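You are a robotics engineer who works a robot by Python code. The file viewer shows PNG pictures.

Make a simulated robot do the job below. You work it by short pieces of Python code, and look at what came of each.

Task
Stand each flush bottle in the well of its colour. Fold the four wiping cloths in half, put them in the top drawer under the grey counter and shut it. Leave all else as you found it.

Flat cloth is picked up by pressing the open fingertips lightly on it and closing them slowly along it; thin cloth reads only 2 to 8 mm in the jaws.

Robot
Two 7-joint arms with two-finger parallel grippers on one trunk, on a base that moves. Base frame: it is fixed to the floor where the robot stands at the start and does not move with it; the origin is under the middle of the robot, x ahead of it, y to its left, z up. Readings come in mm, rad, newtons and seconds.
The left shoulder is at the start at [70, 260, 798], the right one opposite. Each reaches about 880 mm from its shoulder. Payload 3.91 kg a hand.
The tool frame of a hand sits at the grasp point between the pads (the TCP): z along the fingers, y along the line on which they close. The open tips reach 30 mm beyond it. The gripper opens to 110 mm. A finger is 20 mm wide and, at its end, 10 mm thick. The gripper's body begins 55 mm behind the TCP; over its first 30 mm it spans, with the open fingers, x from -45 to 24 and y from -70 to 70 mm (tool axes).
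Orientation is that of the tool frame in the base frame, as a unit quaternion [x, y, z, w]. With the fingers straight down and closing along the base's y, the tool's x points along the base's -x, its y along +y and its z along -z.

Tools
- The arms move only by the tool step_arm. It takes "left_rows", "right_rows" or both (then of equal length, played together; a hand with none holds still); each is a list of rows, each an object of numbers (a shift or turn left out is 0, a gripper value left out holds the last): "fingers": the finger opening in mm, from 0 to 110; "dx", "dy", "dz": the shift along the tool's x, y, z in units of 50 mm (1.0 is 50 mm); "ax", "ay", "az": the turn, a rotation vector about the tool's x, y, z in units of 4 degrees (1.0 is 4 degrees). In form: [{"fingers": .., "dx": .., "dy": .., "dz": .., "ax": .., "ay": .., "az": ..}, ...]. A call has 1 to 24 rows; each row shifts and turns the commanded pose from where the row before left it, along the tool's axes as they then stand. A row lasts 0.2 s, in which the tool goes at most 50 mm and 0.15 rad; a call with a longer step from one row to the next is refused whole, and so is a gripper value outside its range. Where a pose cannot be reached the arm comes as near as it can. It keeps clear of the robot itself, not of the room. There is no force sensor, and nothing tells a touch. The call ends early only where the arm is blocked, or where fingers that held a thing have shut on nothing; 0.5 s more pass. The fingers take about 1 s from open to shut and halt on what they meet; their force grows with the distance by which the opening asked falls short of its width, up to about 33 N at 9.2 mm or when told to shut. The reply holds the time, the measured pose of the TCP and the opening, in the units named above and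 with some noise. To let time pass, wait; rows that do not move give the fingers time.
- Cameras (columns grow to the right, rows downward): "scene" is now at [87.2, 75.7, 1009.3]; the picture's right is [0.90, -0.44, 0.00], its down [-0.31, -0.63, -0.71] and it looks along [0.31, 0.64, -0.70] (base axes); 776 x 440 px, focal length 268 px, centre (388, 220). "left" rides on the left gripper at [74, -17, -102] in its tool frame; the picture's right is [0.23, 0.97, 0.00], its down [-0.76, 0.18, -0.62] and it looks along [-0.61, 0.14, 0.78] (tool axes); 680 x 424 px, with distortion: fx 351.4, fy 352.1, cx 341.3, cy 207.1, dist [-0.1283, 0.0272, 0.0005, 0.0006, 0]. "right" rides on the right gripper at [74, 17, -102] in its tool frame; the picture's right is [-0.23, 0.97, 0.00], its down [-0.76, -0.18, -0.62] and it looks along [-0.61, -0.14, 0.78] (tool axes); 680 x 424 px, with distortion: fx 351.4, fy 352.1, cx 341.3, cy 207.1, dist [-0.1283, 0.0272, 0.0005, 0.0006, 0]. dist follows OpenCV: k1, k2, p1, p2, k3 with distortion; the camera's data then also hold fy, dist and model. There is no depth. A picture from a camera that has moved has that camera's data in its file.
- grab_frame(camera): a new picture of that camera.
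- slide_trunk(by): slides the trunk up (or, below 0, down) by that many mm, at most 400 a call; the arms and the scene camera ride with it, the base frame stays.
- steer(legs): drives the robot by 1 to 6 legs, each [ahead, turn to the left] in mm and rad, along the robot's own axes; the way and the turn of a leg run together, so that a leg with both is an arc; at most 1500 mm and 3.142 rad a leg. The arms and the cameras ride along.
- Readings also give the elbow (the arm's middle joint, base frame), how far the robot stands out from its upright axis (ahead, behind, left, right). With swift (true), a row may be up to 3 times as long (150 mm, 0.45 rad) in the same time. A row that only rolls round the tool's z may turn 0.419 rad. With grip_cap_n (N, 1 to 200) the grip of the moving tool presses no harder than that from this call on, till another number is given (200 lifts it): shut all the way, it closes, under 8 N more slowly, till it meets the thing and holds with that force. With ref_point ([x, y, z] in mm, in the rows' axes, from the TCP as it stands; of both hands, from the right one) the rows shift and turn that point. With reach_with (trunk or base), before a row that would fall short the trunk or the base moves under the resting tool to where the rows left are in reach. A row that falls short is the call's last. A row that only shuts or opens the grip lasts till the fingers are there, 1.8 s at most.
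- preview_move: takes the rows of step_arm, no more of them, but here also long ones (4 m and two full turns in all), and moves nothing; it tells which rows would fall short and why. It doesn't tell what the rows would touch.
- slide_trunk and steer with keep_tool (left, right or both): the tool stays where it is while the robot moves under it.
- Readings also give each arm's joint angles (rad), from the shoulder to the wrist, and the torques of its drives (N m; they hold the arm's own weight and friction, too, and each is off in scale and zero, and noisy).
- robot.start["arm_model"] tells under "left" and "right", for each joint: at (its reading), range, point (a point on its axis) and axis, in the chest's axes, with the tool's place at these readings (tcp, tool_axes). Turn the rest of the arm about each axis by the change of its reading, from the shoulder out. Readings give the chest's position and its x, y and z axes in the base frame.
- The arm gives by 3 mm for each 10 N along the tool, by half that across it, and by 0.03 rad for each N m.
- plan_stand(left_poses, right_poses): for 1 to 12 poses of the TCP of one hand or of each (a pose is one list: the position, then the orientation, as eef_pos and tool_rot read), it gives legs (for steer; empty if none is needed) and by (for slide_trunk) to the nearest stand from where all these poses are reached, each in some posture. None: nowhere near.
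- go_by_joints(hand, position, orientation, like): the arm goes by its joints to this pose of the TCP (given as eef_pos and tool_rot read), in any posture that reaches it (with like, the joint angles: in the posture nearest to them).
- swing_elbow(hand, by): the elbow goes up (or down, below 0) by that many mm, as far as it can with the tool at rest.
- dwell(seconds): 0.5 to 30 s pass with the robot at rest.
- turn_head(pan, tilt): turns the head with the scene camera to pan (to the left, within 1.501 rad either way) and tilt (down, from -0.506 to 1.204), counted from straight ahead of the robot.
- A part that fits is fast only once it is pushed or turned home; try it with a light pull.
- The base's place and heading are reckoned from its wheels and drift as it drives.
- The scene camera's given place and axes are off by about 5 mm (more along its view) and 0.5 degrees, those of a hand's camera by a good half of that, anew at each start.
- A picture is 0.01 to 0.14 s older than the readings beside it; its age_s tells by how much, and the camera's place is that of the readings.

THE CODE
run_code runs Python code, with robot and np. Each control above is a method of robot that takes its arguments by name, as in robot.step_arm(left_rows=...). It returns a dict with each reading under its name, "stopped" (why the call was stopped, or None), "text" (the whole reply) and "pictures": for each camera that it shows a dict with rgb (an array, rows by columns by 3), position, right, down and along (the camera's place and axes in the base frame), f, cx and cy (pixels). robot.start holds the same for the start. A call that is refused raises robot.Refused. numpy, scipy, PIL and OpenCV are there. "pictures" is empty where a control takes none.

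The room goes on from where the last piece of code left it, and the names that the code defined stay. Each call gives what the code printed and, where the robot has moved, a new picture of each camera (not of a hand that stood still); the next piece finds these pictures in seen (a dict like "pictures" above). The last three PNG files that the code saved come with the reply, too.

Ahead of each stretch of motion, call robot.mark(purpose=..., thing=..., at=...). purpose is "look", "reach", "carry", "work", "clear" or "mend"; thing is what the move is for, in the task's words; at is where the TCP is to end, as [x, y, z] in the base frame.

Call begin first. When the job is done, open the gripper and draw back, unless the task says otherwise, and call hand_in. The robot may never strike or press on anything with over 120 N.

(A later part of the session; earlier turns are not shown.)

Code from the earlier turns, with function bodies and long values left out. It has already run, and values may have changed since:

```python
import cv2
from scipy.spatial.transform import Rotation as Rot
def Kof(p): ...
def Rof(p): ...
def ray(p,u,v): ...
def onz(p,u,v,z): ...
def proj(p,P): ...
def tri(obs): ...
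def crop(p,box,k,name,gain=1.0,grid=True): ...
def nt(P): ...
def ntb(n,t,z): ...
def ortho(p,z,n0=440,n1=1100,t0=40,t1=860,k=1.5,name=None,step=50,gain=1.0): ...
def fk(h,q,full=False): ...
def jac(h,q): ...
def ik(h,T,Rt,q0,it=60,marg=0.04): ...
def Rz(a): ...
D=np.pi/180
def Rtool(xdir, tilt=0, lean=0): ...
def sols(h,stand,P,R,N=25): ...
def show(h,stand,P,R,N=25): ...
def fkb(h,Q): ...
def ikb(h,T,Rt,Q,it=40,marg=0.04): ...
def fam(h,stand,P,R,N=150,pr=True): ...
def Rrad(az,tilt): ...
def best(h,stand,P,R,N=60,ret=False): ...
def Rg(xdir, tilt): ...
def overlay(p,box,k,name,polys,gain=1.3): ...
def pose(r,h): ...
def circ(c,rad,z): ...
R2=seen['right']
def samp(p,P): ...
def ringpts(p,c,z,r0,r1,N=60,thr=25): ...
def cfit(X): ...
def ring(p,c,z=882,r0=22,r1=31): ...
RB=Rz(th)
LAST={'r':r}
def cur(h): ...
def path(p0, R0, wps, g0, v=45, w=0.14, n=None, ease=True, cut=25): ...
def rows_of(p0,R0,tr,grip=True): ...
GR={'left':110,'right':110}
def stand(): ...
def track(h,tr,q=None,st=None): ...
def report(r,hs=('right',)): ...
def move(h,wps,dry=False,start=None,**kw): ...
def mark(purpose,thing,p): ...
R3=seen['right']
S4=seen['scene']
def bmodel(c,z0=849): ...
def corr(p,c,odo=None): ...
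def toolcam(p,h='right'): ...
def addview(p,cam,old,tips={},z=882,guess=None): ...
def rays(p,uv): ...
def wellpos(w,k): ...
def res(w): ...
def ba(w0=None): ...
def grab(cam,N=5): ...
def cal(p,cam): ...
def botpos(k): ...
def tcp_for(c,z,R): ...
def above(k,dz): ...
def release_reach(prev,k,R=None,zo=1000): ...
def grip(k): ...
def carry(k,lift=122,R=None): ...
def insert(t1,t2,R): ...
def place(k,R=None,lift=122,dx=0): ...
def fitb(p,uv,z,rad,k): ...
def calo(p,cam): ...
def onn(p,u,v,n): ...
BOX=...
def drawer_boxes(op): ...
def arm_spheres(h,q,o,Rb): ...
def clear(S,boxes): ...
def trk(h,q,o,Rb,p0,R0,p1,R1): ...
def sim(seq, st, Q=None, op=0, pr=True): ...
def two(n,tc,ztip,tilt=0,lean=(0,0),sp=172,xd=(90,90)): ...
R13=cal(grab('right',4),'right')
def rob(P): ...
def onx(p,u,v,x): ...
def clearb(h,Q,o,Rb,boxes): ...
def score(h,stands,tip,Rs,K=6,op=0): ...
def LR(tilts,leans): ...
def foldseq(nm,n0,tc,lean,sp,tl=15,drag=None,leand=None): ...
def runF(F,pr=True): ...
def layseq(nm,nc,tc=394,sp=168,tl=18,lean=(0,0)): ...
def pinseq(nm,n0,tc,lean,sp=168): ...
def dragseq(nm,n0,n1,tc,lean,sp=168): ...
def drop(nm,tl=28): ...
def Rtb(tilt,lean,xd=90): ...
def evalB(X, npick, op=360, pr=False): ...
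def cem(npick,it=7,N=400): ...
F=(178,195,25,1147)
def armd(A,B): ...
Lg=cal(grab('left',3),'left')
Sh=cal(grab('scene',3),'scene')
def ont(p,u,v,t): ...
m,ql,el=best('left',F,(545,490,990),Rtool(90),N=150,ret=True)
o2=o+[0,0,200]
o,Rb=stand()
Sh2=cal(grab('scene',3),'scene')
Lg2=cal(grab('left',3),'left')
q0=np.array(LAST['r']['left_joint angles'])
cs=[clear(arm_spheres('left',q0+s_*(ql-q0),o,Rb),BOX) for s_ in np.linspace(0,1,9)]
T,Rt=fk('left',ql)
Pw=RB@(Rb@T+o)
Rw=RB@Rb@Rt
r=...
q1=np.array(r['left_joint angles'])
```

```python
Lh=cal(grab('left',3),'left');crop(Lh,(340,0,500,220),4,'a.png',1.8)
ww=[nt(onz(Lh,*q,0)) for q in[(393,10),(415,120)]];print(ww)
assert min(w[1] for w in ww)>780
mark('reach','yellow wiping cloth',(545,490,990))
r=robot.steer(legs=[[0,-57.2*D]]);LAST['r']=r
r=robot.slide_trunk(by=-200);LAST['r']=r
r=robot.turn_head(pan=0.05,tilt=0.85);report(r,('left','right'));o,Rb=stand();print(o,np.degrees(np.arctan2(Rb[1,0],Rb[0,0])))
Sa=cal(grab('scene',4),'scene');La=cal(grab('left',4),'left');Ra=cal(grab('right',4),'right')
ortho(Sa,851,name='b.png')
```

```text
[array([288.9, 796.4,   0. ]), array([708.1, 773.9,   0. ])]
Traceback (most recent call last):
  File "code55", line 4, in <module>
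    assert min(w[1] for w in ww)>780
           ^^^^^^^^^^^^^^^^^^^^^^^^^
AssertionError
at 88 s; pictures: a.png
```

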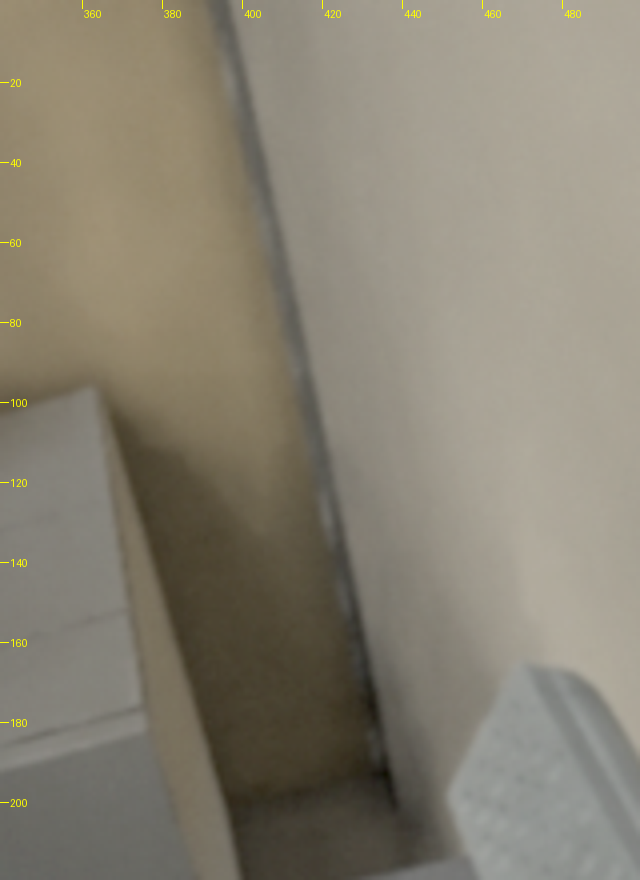

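```python
ww=[nt(onz(Lh,*q,80)) for q in[(398,5),(424,120),(436,180)]];print(ww)
assert min(w[1] for w in ww)>800
mark('reach','yellow wiping cloth',(545,490,990))
r=robot.steer(legs=[[0,-57.2*D]]);LAST['r']=r
r=robot.slide_trunk(by=-200);LAST['r']=r
r=robot.turn_head(pan=0.05,tilt=0.85);report(r,('left','right'));o,Rb=stand();print(o,np.degrees(np.arctan2(Rb[1,0],Rb[0,0])))
Sa=cal(grab('scene',4),'scene');La=cal(grab('left',4),'left');Ra=cal(grab('right',4),'right')
ortho(Sa,851,name='b.png')
```

```text
[array([265.1, 808.9,  80. ]), array([678.7, 801. ,  80. ]), array([962.9, 793.9,  80. ])]
Traceback (most recent call last):
  File "code56", line 3, in <module>
    assert min(w[1] for w in ww)>800
           ^^^^^^^^^^^^^^^^^^^^^^^^^
AssertionError
at 88 s; pictures: none, as the robot has not moved
```

```python
mark('reach','yellow wiping cloth',(545,490,990))
r=robot.steer(legs=[[0,-57.5*D]]);LAST['r']=r
r=robot.slide_trunk(by=-200);LAST['r']=r
r=robot.turn_head(pan=0.05,tilt=0.85);report(r,('left','right'));o,Rb=stand();print(o,np.degrees(np.arctan2(Rb[1,0],Rb[0,0])))
Sa=cal(grab('scene',4),'scene');La=cal(grab('left',4),'left');Ra=cal(grab('right',4),'right')
ortho(Sa,851,name='b.png')
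```

```text
left t=96.5 [545.5 493.6 990.8] grip 109.9 q [2.18, 0.25, -2.06, 2.01, -1.03, 0.4, 1.29] elbow [ 388.5  655.2 1350. ]
right t=96.5 [ 582.8  314.5 1020.2] grip 44.8 q [2.13, 0.18, -1.8, 2.06, -1.2, 0.43, 0.13] elbow [ 662.9   91.2 1344. ]
[ 179.3  195.9 1148.5] 25.24105899248542
at 97 s; pictures: scene, right, left, b.png
```

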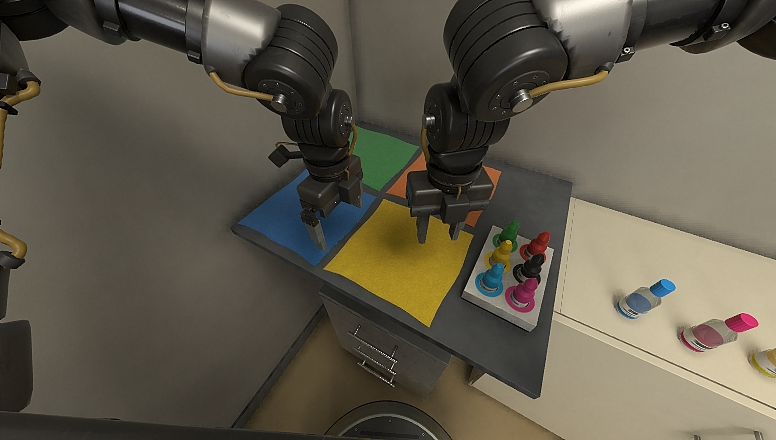

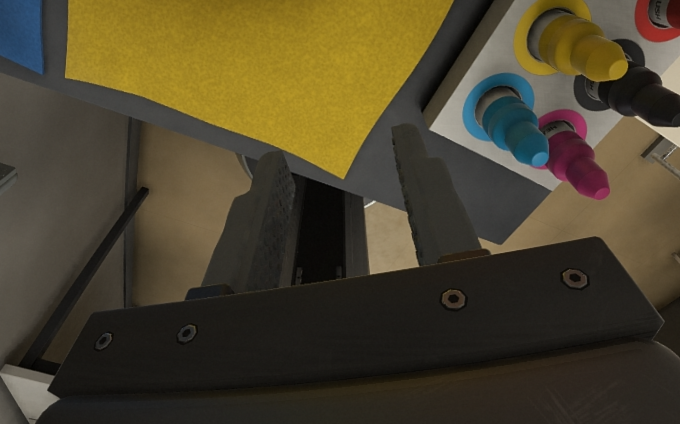

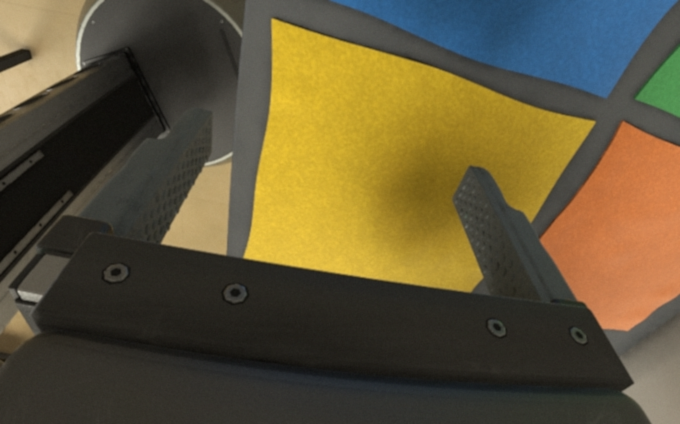

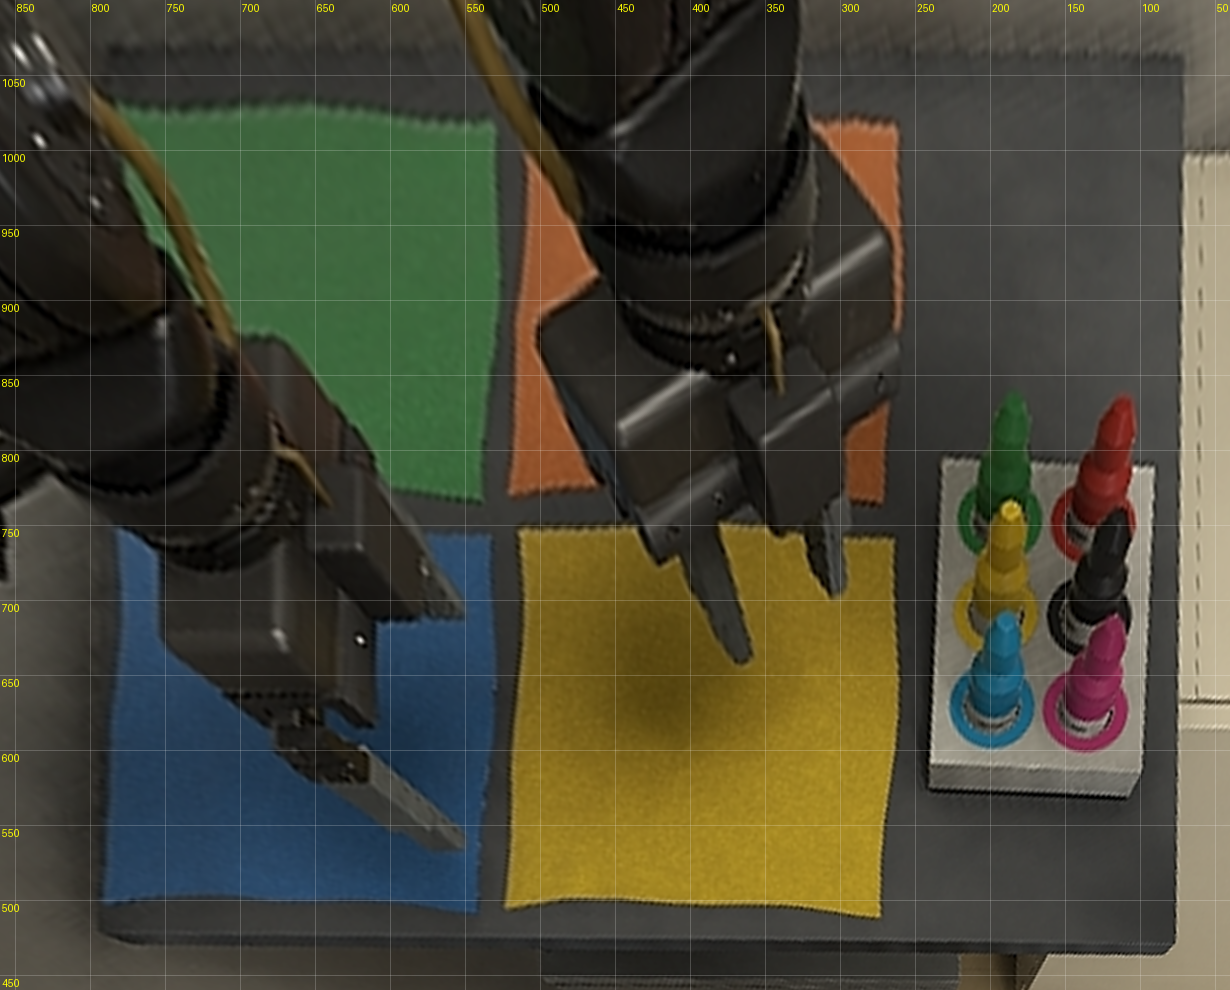

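```python
HUE={'yellow':(20,30,120),'blue':(100,115,90),'orange':(5,14,100),'green':(48,70,60)}
def cmask(p,col,z=851,n0=440,n1=1100,t0=230,t1=860):
    a=ortho(p,z,n0,n1,t0,t1,1);hsv=cv2.cvtColor(a,cv2.COLOR_RGB2HSV);h0,h1,s0=HUE[col]
    m=((hsv[...,0]>=h0)&(hsv[...,0]<=h1)&(hsv[...,1]>s0)&(hsv[...,2]>35)).astype(np.uint8)
    m=cv2.morphologyEx(m,cv2.MORPH_OPEN,np.ones((3,3)));k,lab,stt,_=cv2.connectedComponentsWithStats(m)
    if k<2: return np.zeros((0,2))
    big=[i for i in range(1,k) if stt[i,4]>500];ii,jj=np.nonzero(np.isin(lab,big));return np.c_[n1-ii-.5,t1-jj-.5]
def edges(p,col,ts,ns,z=851,**kw):
    X=cmask(p,col,z,**kw);f=lambda a:(round(a.min()),round(a.max())) if len(a) else None
    return {f't{t}':f(X[np.abs(X[:,1]-t)<1,0]) for t in ts},{f'n{n}':f(X[np.abs(X[:,0]-n)<1,1]) for n in ns}
for p in(Sa,La,Ra,cal(S4,'scene'),cal(R2,'right')): print(edges(p,'yellow',(280,308,394,478,505),(520,620,720)))
X,e=tri([(La,271.5,17.5),(Ra,66,77)]);print(nt(X),e)
X,e=tri([(La,271.5,17.5),(Sa,324,269)]);print(nt(X),e)
X,e=tri([(Ra,344,179),(R13,266,126.5)]);print(nt(X),e)
```

```text
({'t280': (488, 744), 't308': (492, 706), 't394': (496, 704), 't478': (500, 974), 't505': (496, 1024)}, {'n520': (272, 522), 'n620': (262, 518), 'n720': (264, 514)})
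({'t280': None, 't308': (494, 744), 't394': (496, 684), 't478': (500, 748), 't505': (496, 750)}, {'n520': (294, 520), 'n620': (294, 516), 'n720': (296, 510)})
({'t280': (486, 644), 't308': (490, 632), 't394': (494, 598), 't478': (496, 568), 't505': (494, 558)}, {'n520': (272, 520), 'n620': (260, 338), 'n720': None})
({'t280': (486, 742), 't308': (490, 742), 't394': (494, 754), 't478': (498, 748), 't505': (494, 748)}, {'n520': (272, 524), 'n620': (260, 520), 'n720': (264, 514)})
({'t280': (506, 630), 't308': (498, 740), 't394': (496, 744), 't478': (498, 696), 't505': (494, 682)}, {'n520': (272, 520), 'n620': (262, 518), 'n720': (288, 438)})
[493.4 521.8 851.8] [1.4, 1.4]
[495.  521.4 849. ] [0.9, 0.9]
[485.9 272.9 854.6] [1.3, 1.3]
at 97 s; pictures: none, as the robot has not moved
```

```python
HS=('left','right');CMD={}
def avg_read(N=5):
    rs=[robot.grab_frame(camera='scene') for i in range(N)]
    return rs
def move2(wl,wr,dry=False,use_cmd=False,check=25,op=0,hold=0,**kw):
    ex={k:kw.pop(k) for k in list(kw) if k in('grip_cap_n',)}
    W={'left':wl,'right':wr};hs=[h for h in HS if W[h]];st_={h:(CMD[h] if use_cmd else cur(h)) for h in hs}
    n=kw.pop('n',None) or max(len(path(*st_[h],W[h],GR[h],**kw)) for h in hs)
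    tr={h:path(*st_[h],W[h],GR[h],n=n,**kw) for h in hs}
    for h in hs: tr[h]+=tr[h][-1:]*hold
    return play(st_,tr,dry,check,op,{h:any(w[2] is not None for w in W[h]) for h in hs},**ex)
def play(st_,tr,dry=False,check=25,op=0,grip=None,**ex):
    hs=list(tr);rows={h+'_rows':rows_of(*st_[h],tr[h],grip=True if grip is None else grip[h]) for h in hs}
    o,Rb=stand();boxes={**BOX,**drawer_boxes(op)};good=True;msg='';SP={}
    for h in hs:
        tk=track(h,tr[h]);SP[h]=[arm_spheres(h,x[1],o,Rb) for x in tk];c=min(clear(s_,boxes) for s_ in SP[h]);ok=all(x[0] for x in tk)
        msg+=f'{h}: ik {ok} clear {c} q {np.round(tk[-1][1],1).tolist()} ';good&=c[0]>=check
    if len(hs)==2: msg+=f"arms {min(armd(a,b) for a,b in zip(SP['left'],SP['right'])):.0f}"
    pv=robot.preview_move(**rows)['text'];good&='every row is in reach' in pv
    print(len(tr[hs[0]]),'rows',msg,'' if 'every row is in reach' in pv else pv)
    if dry or not good:
        if not good: print('NOT RUN')
        return None
    r=robot.step_arm(**rows,**ex);report(r,hs)
    for h in hs:
        GR[h]=tr[h][-1][2];CMD[h]=(tr[h][-1][0],tr[h][-1][1]);e=cur(h)
        print('  ',h,'err',e[0]-CMD[h][0],'%.3f'%Rot.from_matrix(e[1].T@CMD[h][1]).magnitude(),'tip z %.1f'%(e[0]+30*e[1][:,2])[2],'tau',r[h+'_joint torques'][:4])
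    return r
def tp(n,t,z,tilt=0,lean=0,g=None,xd=90):
    R=Rtool(xd,tilt,lean);return (np.array([n,t,z],float)-30*R[:,2],R,g)
GR['left']=110;GR['right']=44
mark('reach','yellow wiping cloth',(617,306,879))
r=move2([tp(623,474,900,g=44),tp(623,474,856,g=44)],[tp(617,306,900,g=44),tp(617,306,856,g=44)],v=35,cut=15)
tau0={h:np.array(LAST['r'][h+'_joint torques']) for h in HS}
```

```text
9 rows left: ik True clear (88, 'lwall4') q [1.9, 0.1, -2.2, 1.7, -1.0, 0.3, 1.2] right: ik True clear (40, 'bottles14') q [1.9, 0.2, -2.0, 2.0, -1.1, 0.1, -0.9] arms 16 
left t=98.8 [622.5 473.5 885.6] grip 45.1 q [1.92, 0.06, -2.15, 1.66, -0.98, 0.3, 1.15] elbow [ 460.2  612.4 1263. ]
right t=98.8 [616.6 305.8 885.2] grip 44.8 q [1.9, 0.18, -2.03, 2.0, -1.08, 0.13, -0.92] elbow [ 697.2  109.7 1256. ]
   left err [-0.5 -0.5 -0.4] 0.004 tip z 855.6 tau [22.43, 2.98, 5.69, -3.0]
   right err [-0.4 -0.2 -0.8] 0.004 tip z 855.2 tau [19.18, 0.85, 7.87, -0.85]
at 99 s; pictures: scene, right, left
```

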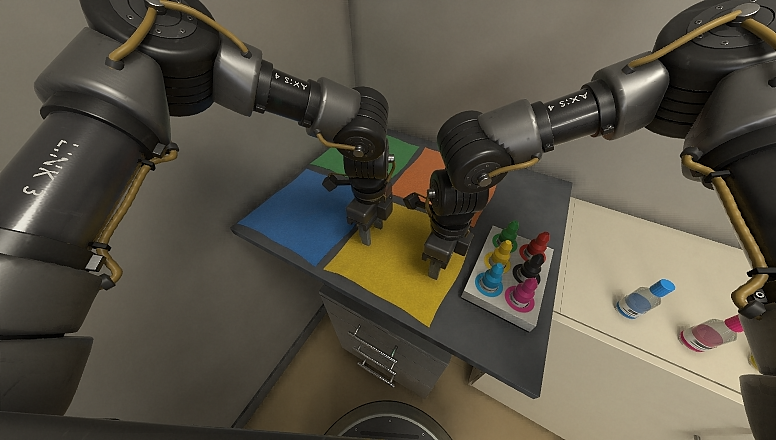

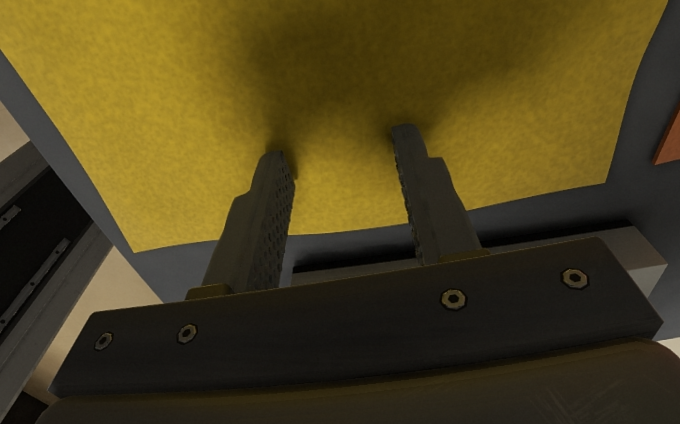

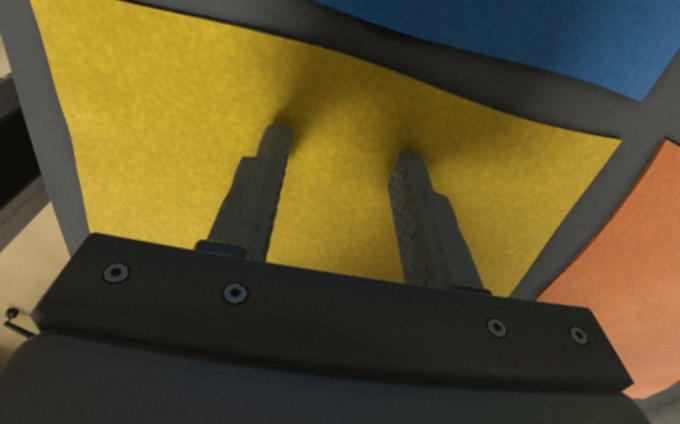

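```python
Lb=cal(grab('left',4),'left');Rb_=cal(grab('right',4),'right')
for ob in[[(La,596,121.5),(Lb,620,139)],[(Ra,344,179),(Rb_,133,252)],[(Rb_,606,182),(cal(R3,'right'),296.5,199)]]:
    X,e=tri(ob);print(nt(X),e)
def fz(h,dtau):
    T,Rt,P,J=jac(h,np.array(LAST['r'][h+'_joint angles']));return J[2,:4]/1000,dtau[:4]
mark('work','yellow wiping cloth',(617,306,879))
r=move2([tp(623,474,849)],[tp(617,306,849)],n=2,ease=False)
for h in HS: print(h,np.round(fz(h,np.array(r[h+'_joint torques'])-tau0[h]),2).tolist())
```

```text
[756.4 511.2 843. ] [0.3, 0.3]
[486.7 272.4 853.4] [0.0, 0.0]
[737.9 265.4 854.1] [0.2, 0.2]
2 rows left: ik True clear (83, 'counter14') q [1.9, 0.1, -2.2, 1.7, -1.0, 0.3, 1.1] right: ik True clear (40, 'bottles12') q [1.9, 0.2, -2.0, 2.0, -1.1, 0.1, -0.9] arms 28 
left t=99.8 [623.  473.6 882.2] grip 42.9 q [1.92, 0.05, -2.18, 1.66, -0.96, 0.3, 1.14] elbow [ 461.4  609.9 1263. ]
right t=99.8 [616.8 305.8 882.3] grip 44.8 q [1.89, 0.18, -2.03, 2.0, -1.08, 0.13, -0.92] elbow [ 697.5  110.6 1253.9]
   left err [-0.  -0.4  3.2] 0.005 tip z 852.2 tau [20.18, 2.34, 3.85, -2.88]
   right err [-0.2 -0.2  3.3] 0.002 tip z 852.3 tau [17.31, 0.1, 6.33, -0.19]
left [[0.45, 0.07, 0.21, -0.1], [-2.25, -0.64, -1.84, 0.12]]
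right [[0.37, 0.05, 0.23, -0.05], [-1.87, -0.75, -1.54, 0.66]]
at 100 s; pictures: scene, left
```

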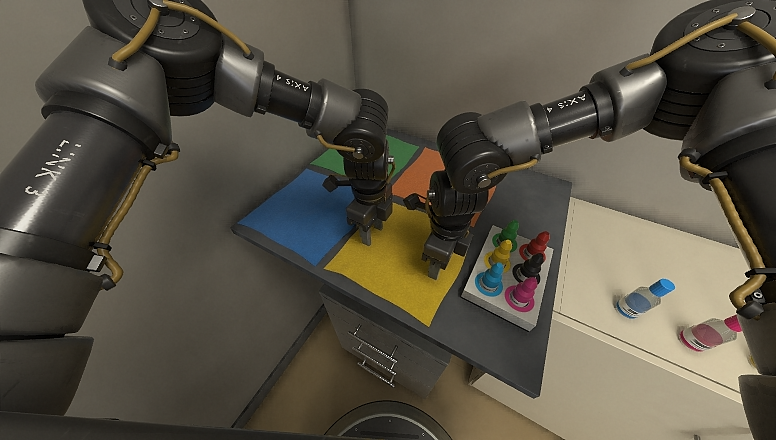

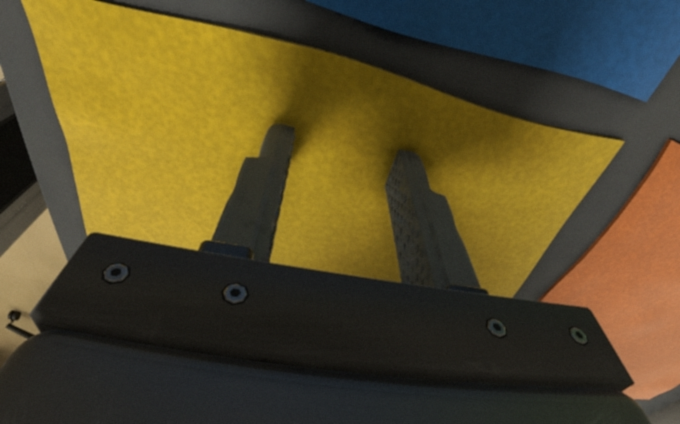

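```python
def pinch(g0=44,hs=HS):
    gs=list(np.arange(g0-6,10,-6.0))+[0]
    r=robot.step_arm(**{h+'_rows':[{'fingers':float(g)} for g in gs] for h in hs},grip_cap_n=200);report(r,hs)
    for h in hs: GR[h]=0;print(r[h+'_joint torques'][:4])
    return r
r=pinch()
```

```text
left t=107.4 [622.7 473.6 882.2] grip 3.3 q [1.92, 0.05, -2.17, 1.66, -0.96, 0.3, 1.15] elbow [ 461.4  609.9 1263. ]
right t=107.4 [616.6 306.  882.4] grip 6.3 q [1.89, 0.18, -2.03, 2.0, -1.08, 0.12, -0.91] elbow [ 698.1  109.3 1253. ]
[19.63, 1.59, 4.55, -2.36]
[17.93, 0.14, 6.07, -1.05]
at 107 s; pictures: scene, right, left
```

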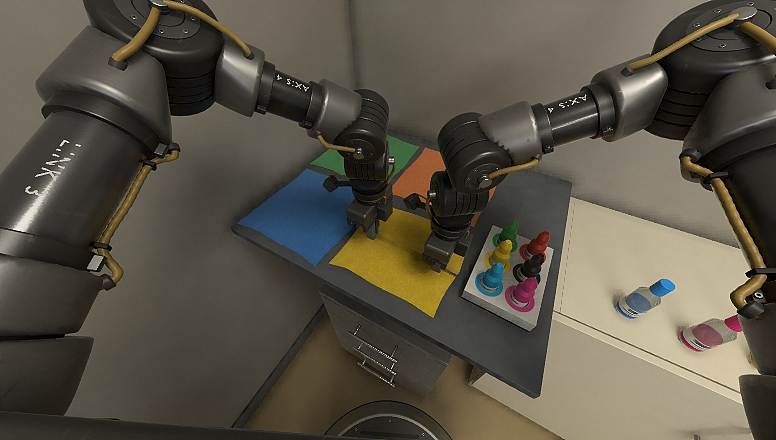

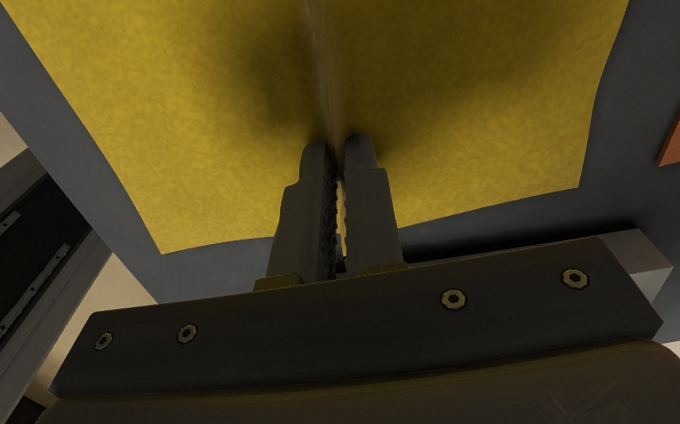

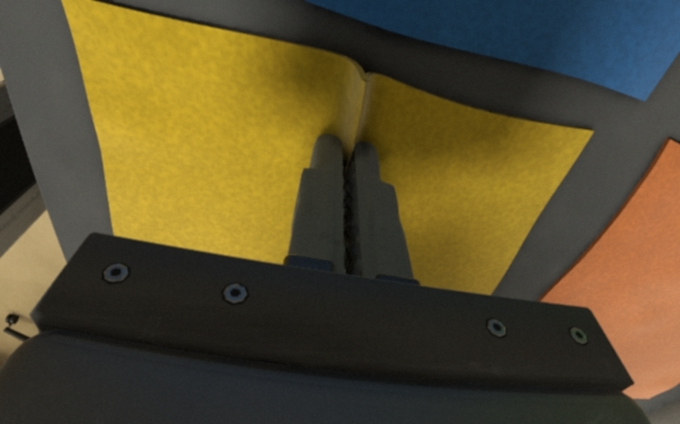

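```python
mark('work','yellow wiping cloth',(645,306,1005))
r=move2([tp(623,474,900),tp(650,474,975,5)],[tp(617,306,900),tp(647,306,975,5)],use_cmd=True,v=22,cut=15)
```

```text
7 rows left: ik True clear (94, 'counter16') q [2.1, 0.1, -2.1, 1.6, -1.0, 0.5, 1.1] right: ik True clear (40, 'bottles14') q [2.1, 0.2, -1.9, 2.0, -1.2, 0.4, -1.0] arms 28 
left t=109.3 [ 647.6  474.  1005.4] grip 3.3 q [2.14, 0.08, -2.09, 1.63, -1.02, 0.47, 1.12] elbow [ 426.8  602.1 1341. ]
right t=109.3 [ 644.4  305.7 1006.1] grip 3.0 q [2.15, 0.22, -1.94, 1.98, -1.18, 0.35, -0.96] elbow [ 665.2   79.7 1345. ]
   left err [0.2 0.  0.5] 0.007 tip z 975.5 tau [21.38, 3.05, 5.12, -5.14]
   right err [ 0.1 -0.3  1.2] 0.002 tip z 976.2 tau [18.73, 1.48, 7.61, -2.07]
at 109 s; pictures: scene, right, left
```

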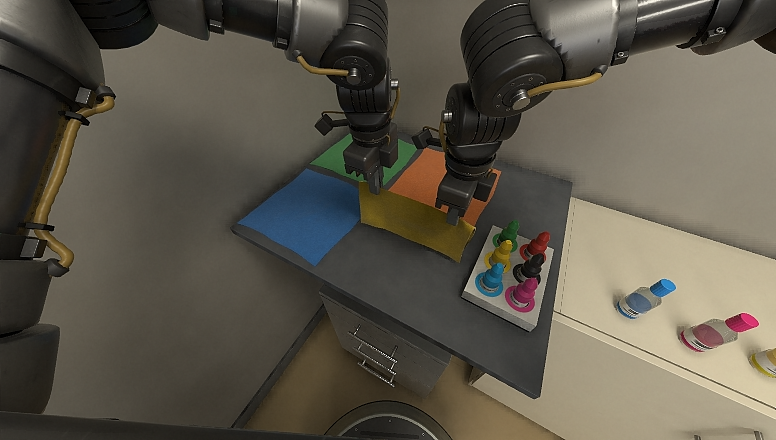

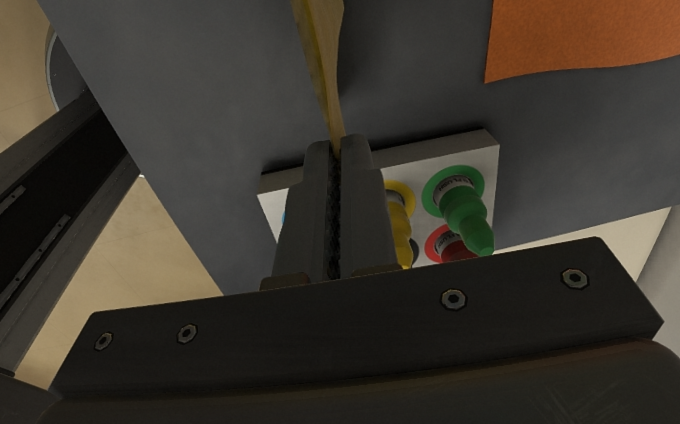

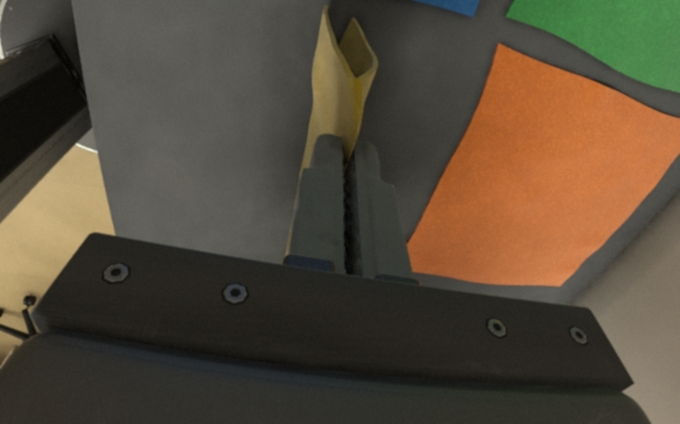

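```python
mark('work','yellow wiping cloth',(500,306,888))
r=move2([tp(625,474,955,8),tp(560,474,893,14),tp(510,474,860,16)],[tp(625,306,955,8),tp(560,306,893,14),tp(510,306,860,16)],use_cmd=True,v=20,cut=15)
Sy=cal(grab('scene',3),'scene');crop(Sy,(280,170,500,340),6,'a.png',1.3)
```

```text
11 rows left: ik True clear (76, 'lwall4') q [2.0, 0.2, -2.1, 2.4, -1.0, -0.3, 1.6] right: ik True clear (45, 'bottles14') q [2.0, -0.2, -2.0, 2.3, -1.2, -0.1, -0.2] arms 29 
left t=112.3 [501.9 474.2 888.6] grip 3.3 q [1.98, 0.22, -2.14, 2.36, -0.96, -0.3, 1.57] elbow [ 423.5  663.9 1282. ]
right t=112.3 [502.3 306.4 889.4] grip 3.0 q [1.99, -0.24, -1.96, 2.32, -1.21, -0.07, -0.21] elbow [ 605.   240.6 1284. ]
   left err [ 0.1  0.2 -0.2] 0.003 tip z 859.8 tau [19.09, 1.64, 4.79, -1.27]
   right err [0.6 0.4 0.6] 0.003 tip z 860.6 tau [15.35, 3.44, 6.74, -0.4]
at 112 s; pictures: scene, right, left, a.png
```

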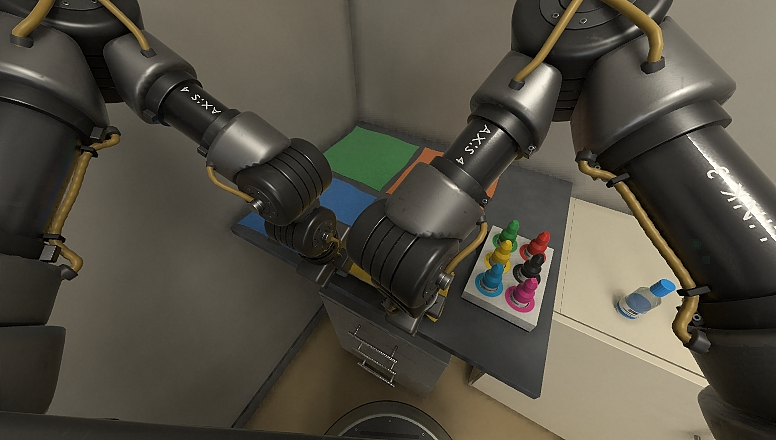

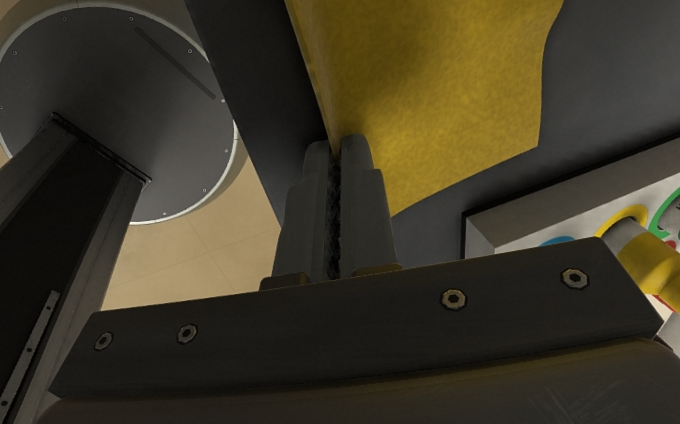

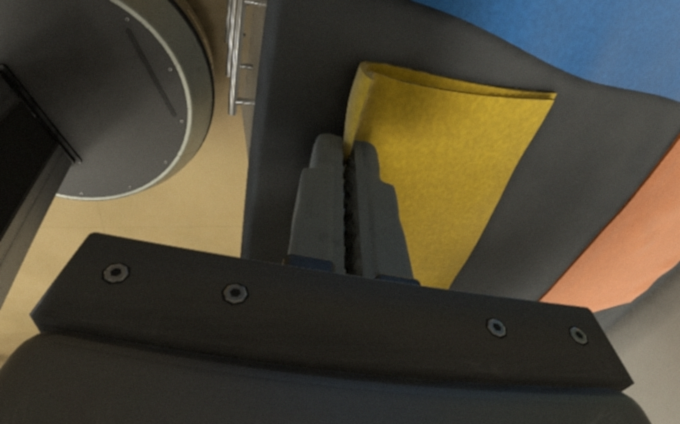

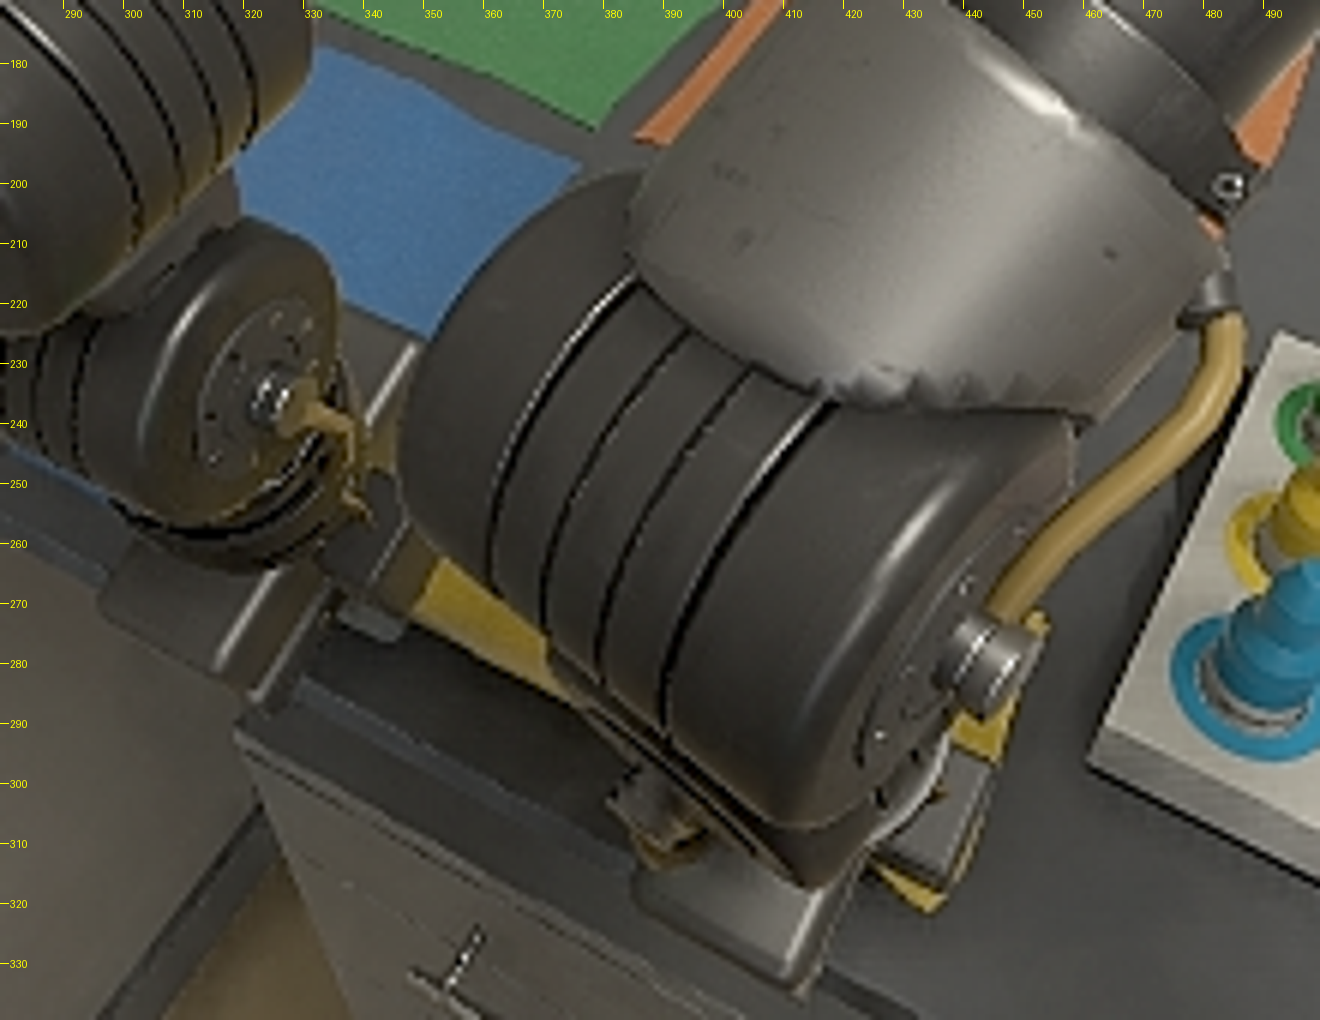

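```python
def release2(n,ts,z,tilt,lean=(0,0),g=30):
    return move2([tp(n-2,ts[0],z+3,tilt,lean[0],g)],[tp(n-2,ts[1],z+3,tilt,lean[1],g)],use_cmd=True,n=2,ease=False,hold=2,check=15)
def cp(n,t,z,tilt,lean=0,g=44):
    # pose whose near fingertip touches (n,t,z)
    R=Rtool(90,tilt,lean);return (np.array([n,t,z],float)-R@np.array([-8*np.sign(lean),-(g/2+7),30]),R,g)
mark('clear','yellow wiping cloth',(500,306,930))
release2(510,(474,306),860,16)
mark('reach','orange wiping cloth',cp(792,306,880,22)[0])
r=move2([tp(500,474,905,16,g=36),tp(560,474,935,16,g=44),cp(792,474,885,22)],[tp(500,306,905,16,g=36),tp(560,306,935,16,g=44),cp(792,306,885,22)],use_cmd=True,v=42,cut=20)
Sy=cal(grab('scene',3),'scene');ortho(Sy,853,440,900,220,620,3,'a.png',20)
```

```text
4 rows left: ik True clear (75, 'lwall4') q [2.0, 0.2, -2.1, 2.4, -1.0, -0.3, 1.6] right: ik True clear (53, 'bottles14') q [2.0, -0.2, -2.0, 2.3, -1.2, -0.1, -0.2] arms 31 
left t=113.2 [500.5 475.  892. ] grip 30.3 q [1.99, 0.23, -2.14, 2.37, -0.96, -0.3, 1.57] elbow [ 420.7  664.9 1285. ]
right t=113.2 [500.3 306.9 892.1] grip 30.0 q [2.0, -0.24, -1.95, 2.32, -1.22, -0.06, -0.21] elbow [ 603.7  240.  1286. ]
   left err [0.8 1.  0.2] 0.003 tip z 863.2 tau [18.55, 1.19, 4.82, -1.3]
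   right err [0.5 0.9 0.3] 0.003 tip z 863.3 tau [15.35, 3.09, 6.25, -0.12]
10 rows left: ik True clear (75, 'lwall4') q [1.9, -0.1, -2.2, 1.1, -0.8, 0.3, 0.9] right: ik True clear (40, 'bottles10') q [2.0, 0.2, -2.2, 1.6, -1.1, -0.0, -1.3] arms 31 
left t=115.7 [808.1 473.8 924.5] grip 43.3 q [1.86, -0.13, -2.21, 1.06, -0.82, 0.28, 0.91] elbow [ 490.4  548.5 1237. ]
right t=115.7 [808.3 304.7 924.7] grip 42.9 q [1.96, 0.2, -2.18, 1.63, -1.13, -0.02, -1.31] elbow [ 694.7   96.8 1276. ]
   left err [ 0.4 -0.2  0.8] 0.007 tip z 896.6 tau [26.22, 3.52, 4.51, -5.13]
   right err [ 0.6 -1.3  1. ] 0.005 tip z 896.9 tau [21.77, -0.49, 7.4, -2.66]
at 116 s; pictures: scene, right, left, a.png
```

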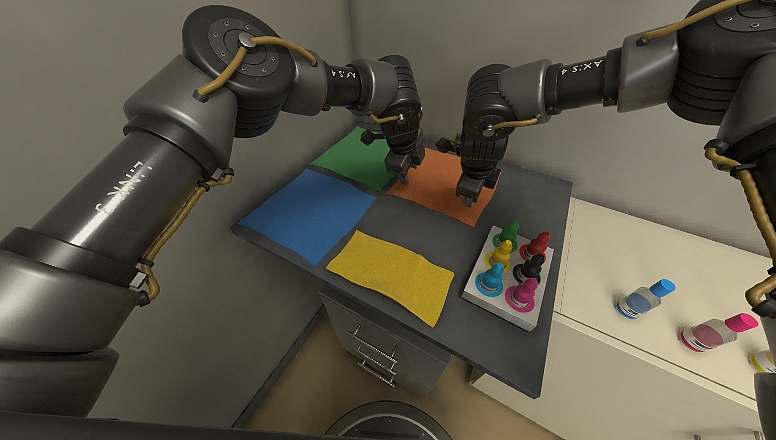

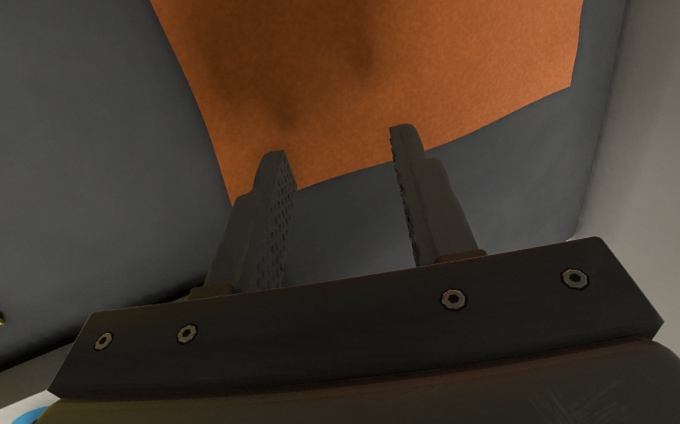

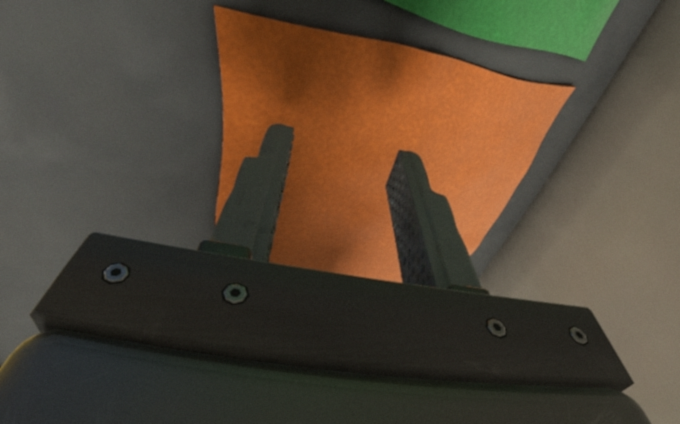

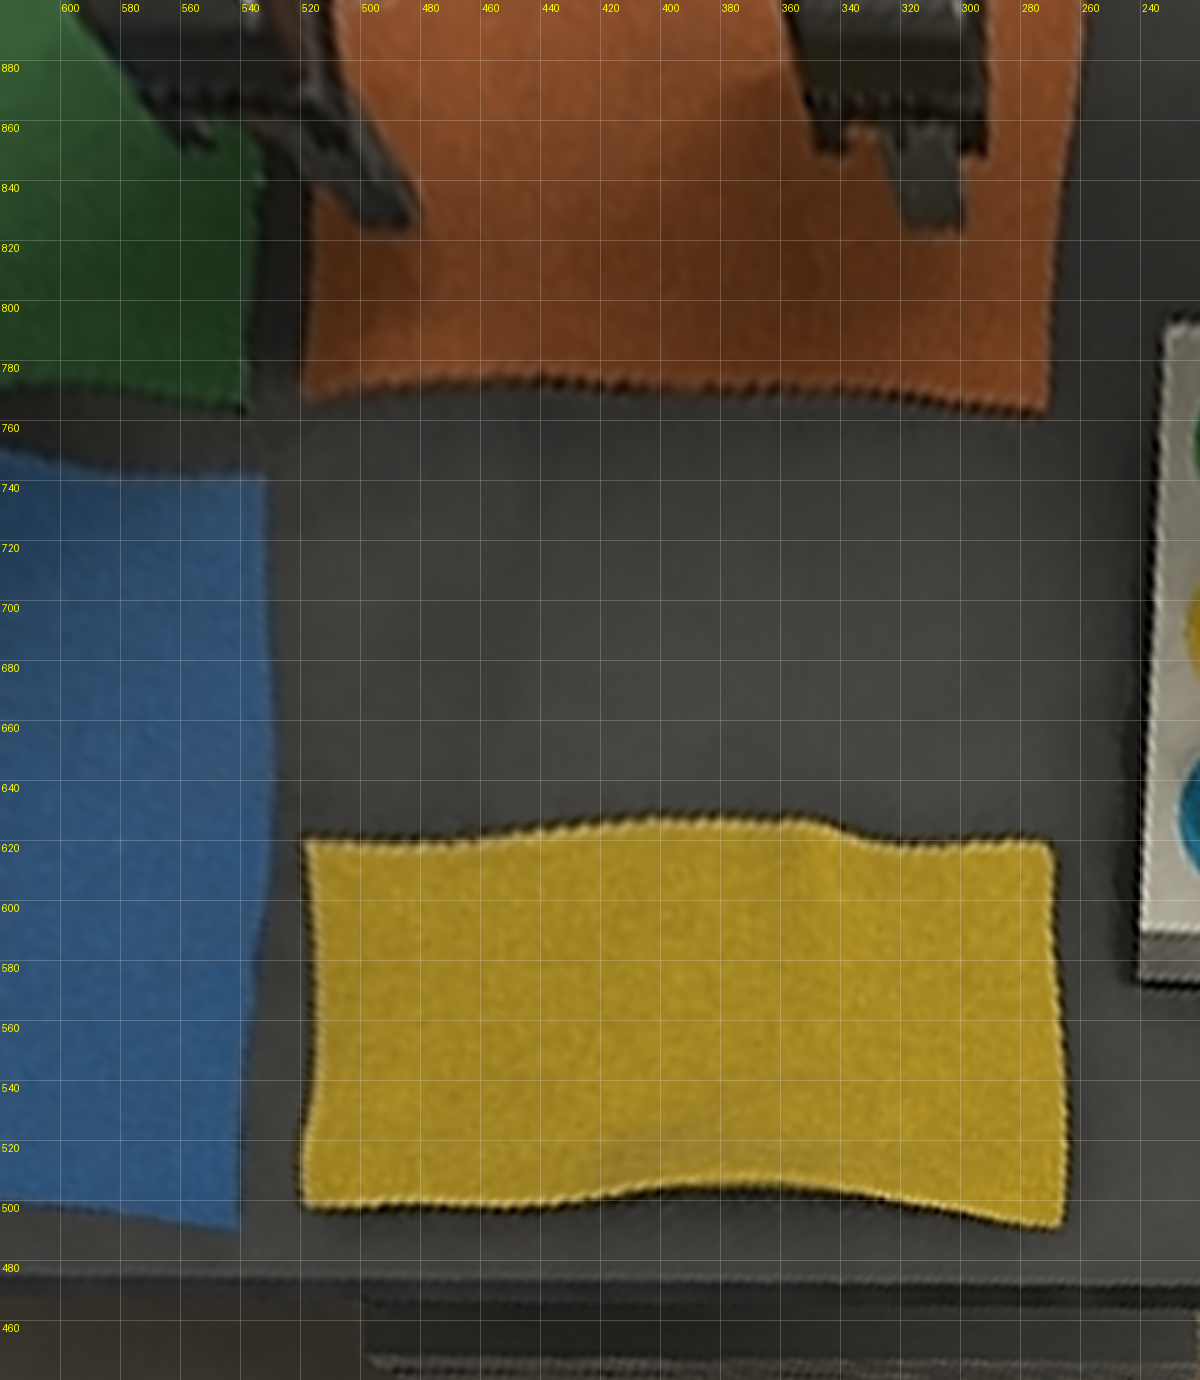

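```python
print([edges(p,'orange',(280,306,394,474,505),(800,890,1000)) for p in(Sy,cal(S4,'scene'))])
mark('work','orange wiping cloth',cp(662,306,849,22)[0])
r=move2([cp(792,474,860,22),cp(792,474,849,22)],[cp(792,306,860,22),cp(792,306,849,22)],use_cmd=True,v=15,cut=3,check=15)
r=move2([cp(662,474,849,22)],[cp(662,306,849,22)],use_cmd=True,v=22,check=15)
```

```text
[({'t280': (762, 926), 't306': (766, 828), 't394': (770, 1036), 't474': (772, 1028), 't505': (770, 1028)}, {'n800': (268, 518), 'n890': (258, 512), 'n1000': (380, 506)}), ({'t280': (760, 1020), 't306': (764, 1022), 't394': (768, 1030), 't474': (772, 1026), 't505': (768, 1028)}, {'n800': (270, 522), 'n890': (274, 520), 'n1000': (260, 514)})]
4 rows left: ik True clear (61, 'counter16') q [1.8, -0.1, -2.2, 1.1, -0.8, 0.2, 0.9] right: ik True clear (34, 'rack10') q [1.9, 0.2, -2.2, 1.6, -1.1, -0.1, -1.3] arms 31 
left t=117.0 [808.4 474.  891.6] grip 42.9 q [1.78, -0.13, -2.18, 1.03, -0.83, 0.21, 0.87] elbow [ 494.9  552.2 1209. ]
right t=117.0 [808.  305.3 891.7] grip 42.5 q [1.87, 0.2, -2.15, 1.6, -1.14, -0.09, -1.32] elbow [ 703.9   98.8 1245. ]
   left err [0.8 0.  3.9] 0.004 tip z 863.8 tau [21.18, 1.96, 3.44, -2.41]
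   right err [ 0.3 -0.7  4. ] 0.006 tip z 863.9 tau [19.33, -0.47, 6.88, -0.58]
7 rows left: ik True clear (61, 'counter10') q [1.9, 0.1, -2.1, 1.7, -0.9, -0.1, 1.1] right: ik True clear (34, 'rack10') q [1.9, 0.1, -2.1, 2.0, -1.3, -0.2, -0.8] arms 31 
left t=118.9 [681.6 473.8 891.5] grip 42.2 q [1.88, 0.13, -2.1, 1.74, -0.88, -0.13, 1.15] elbow [ 452.3  637.6 1248. ]
right t=118.9 [682.1 305.7 891.8] grip 42.9 q [1.93, 0.08, -2.1, 2.0, -1.24, -0.16, -0.82] elbow [ 680.8  141.1 1267. ]
   left err [ 4.  -0.2  3.8] 0.011 tip z 863.8 tau [17.12, 0.47, 3.31, 0.59]
   right err [ 4.4 -0.3  4.1] 0.015 tip z 864.1 tau [13.38, -1.71, 6.9, 2.4]
at 119 s; pictures: scene, right, left
```

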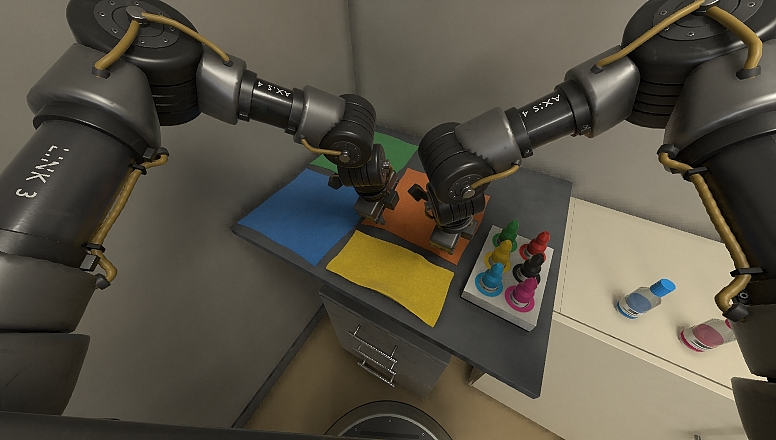

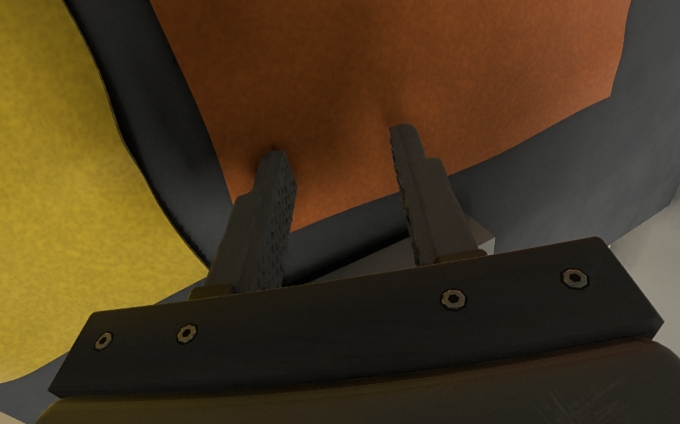

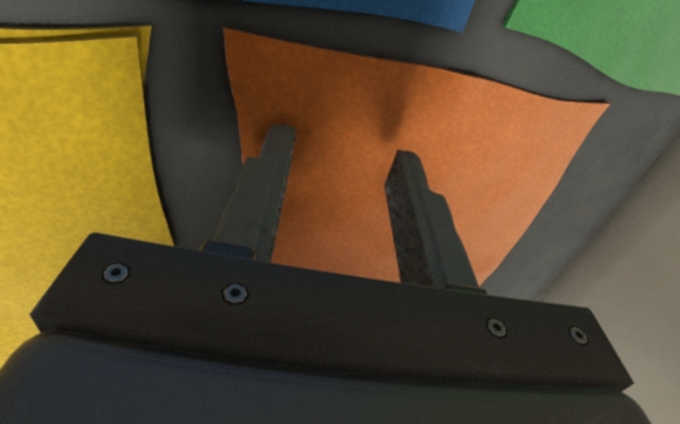

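```python
def G3(): return [cal(grab(c,3),c) for c in('scene','left','right')]
ps=G3()
for p in ps: print(edges(p,'orange',(280,306,340,440,474,505),(680,770,860),z=852.5))
ortho(ps[1],852.5,600,940,240,560,2.5,'a.png',20);ortho(ps[2],852.5,600,940,240,560,2.5,'b.png',20)
```

```text
({'t280': (638, 806), 't306': (640, 662), 't340': (648, 658), 't440': (650, 882), 't474': (650, 898), 't505': (644, 900)}, {'n680': (268, 476), 'n770': (260, 480), 'n860': (434, 512)})
({'t280': None, 't306': None, 't340': (868, 900), 't440': (676, 902), 't474': (652, 898), 't505': (646, 900)}, {'n680': (394, 516), 'n770': (354, 514), 'n860': (348, 510)})
({'t280': (664, 890), 't306': (644, 890), 't340': (648, 812), 't440': None, 't474': None, 't505': None}, {'n680': (270, 372), 'n770': (260, 348), 'n860': (264, 330)})
at 119 s; pictures: a.png, b.png
```

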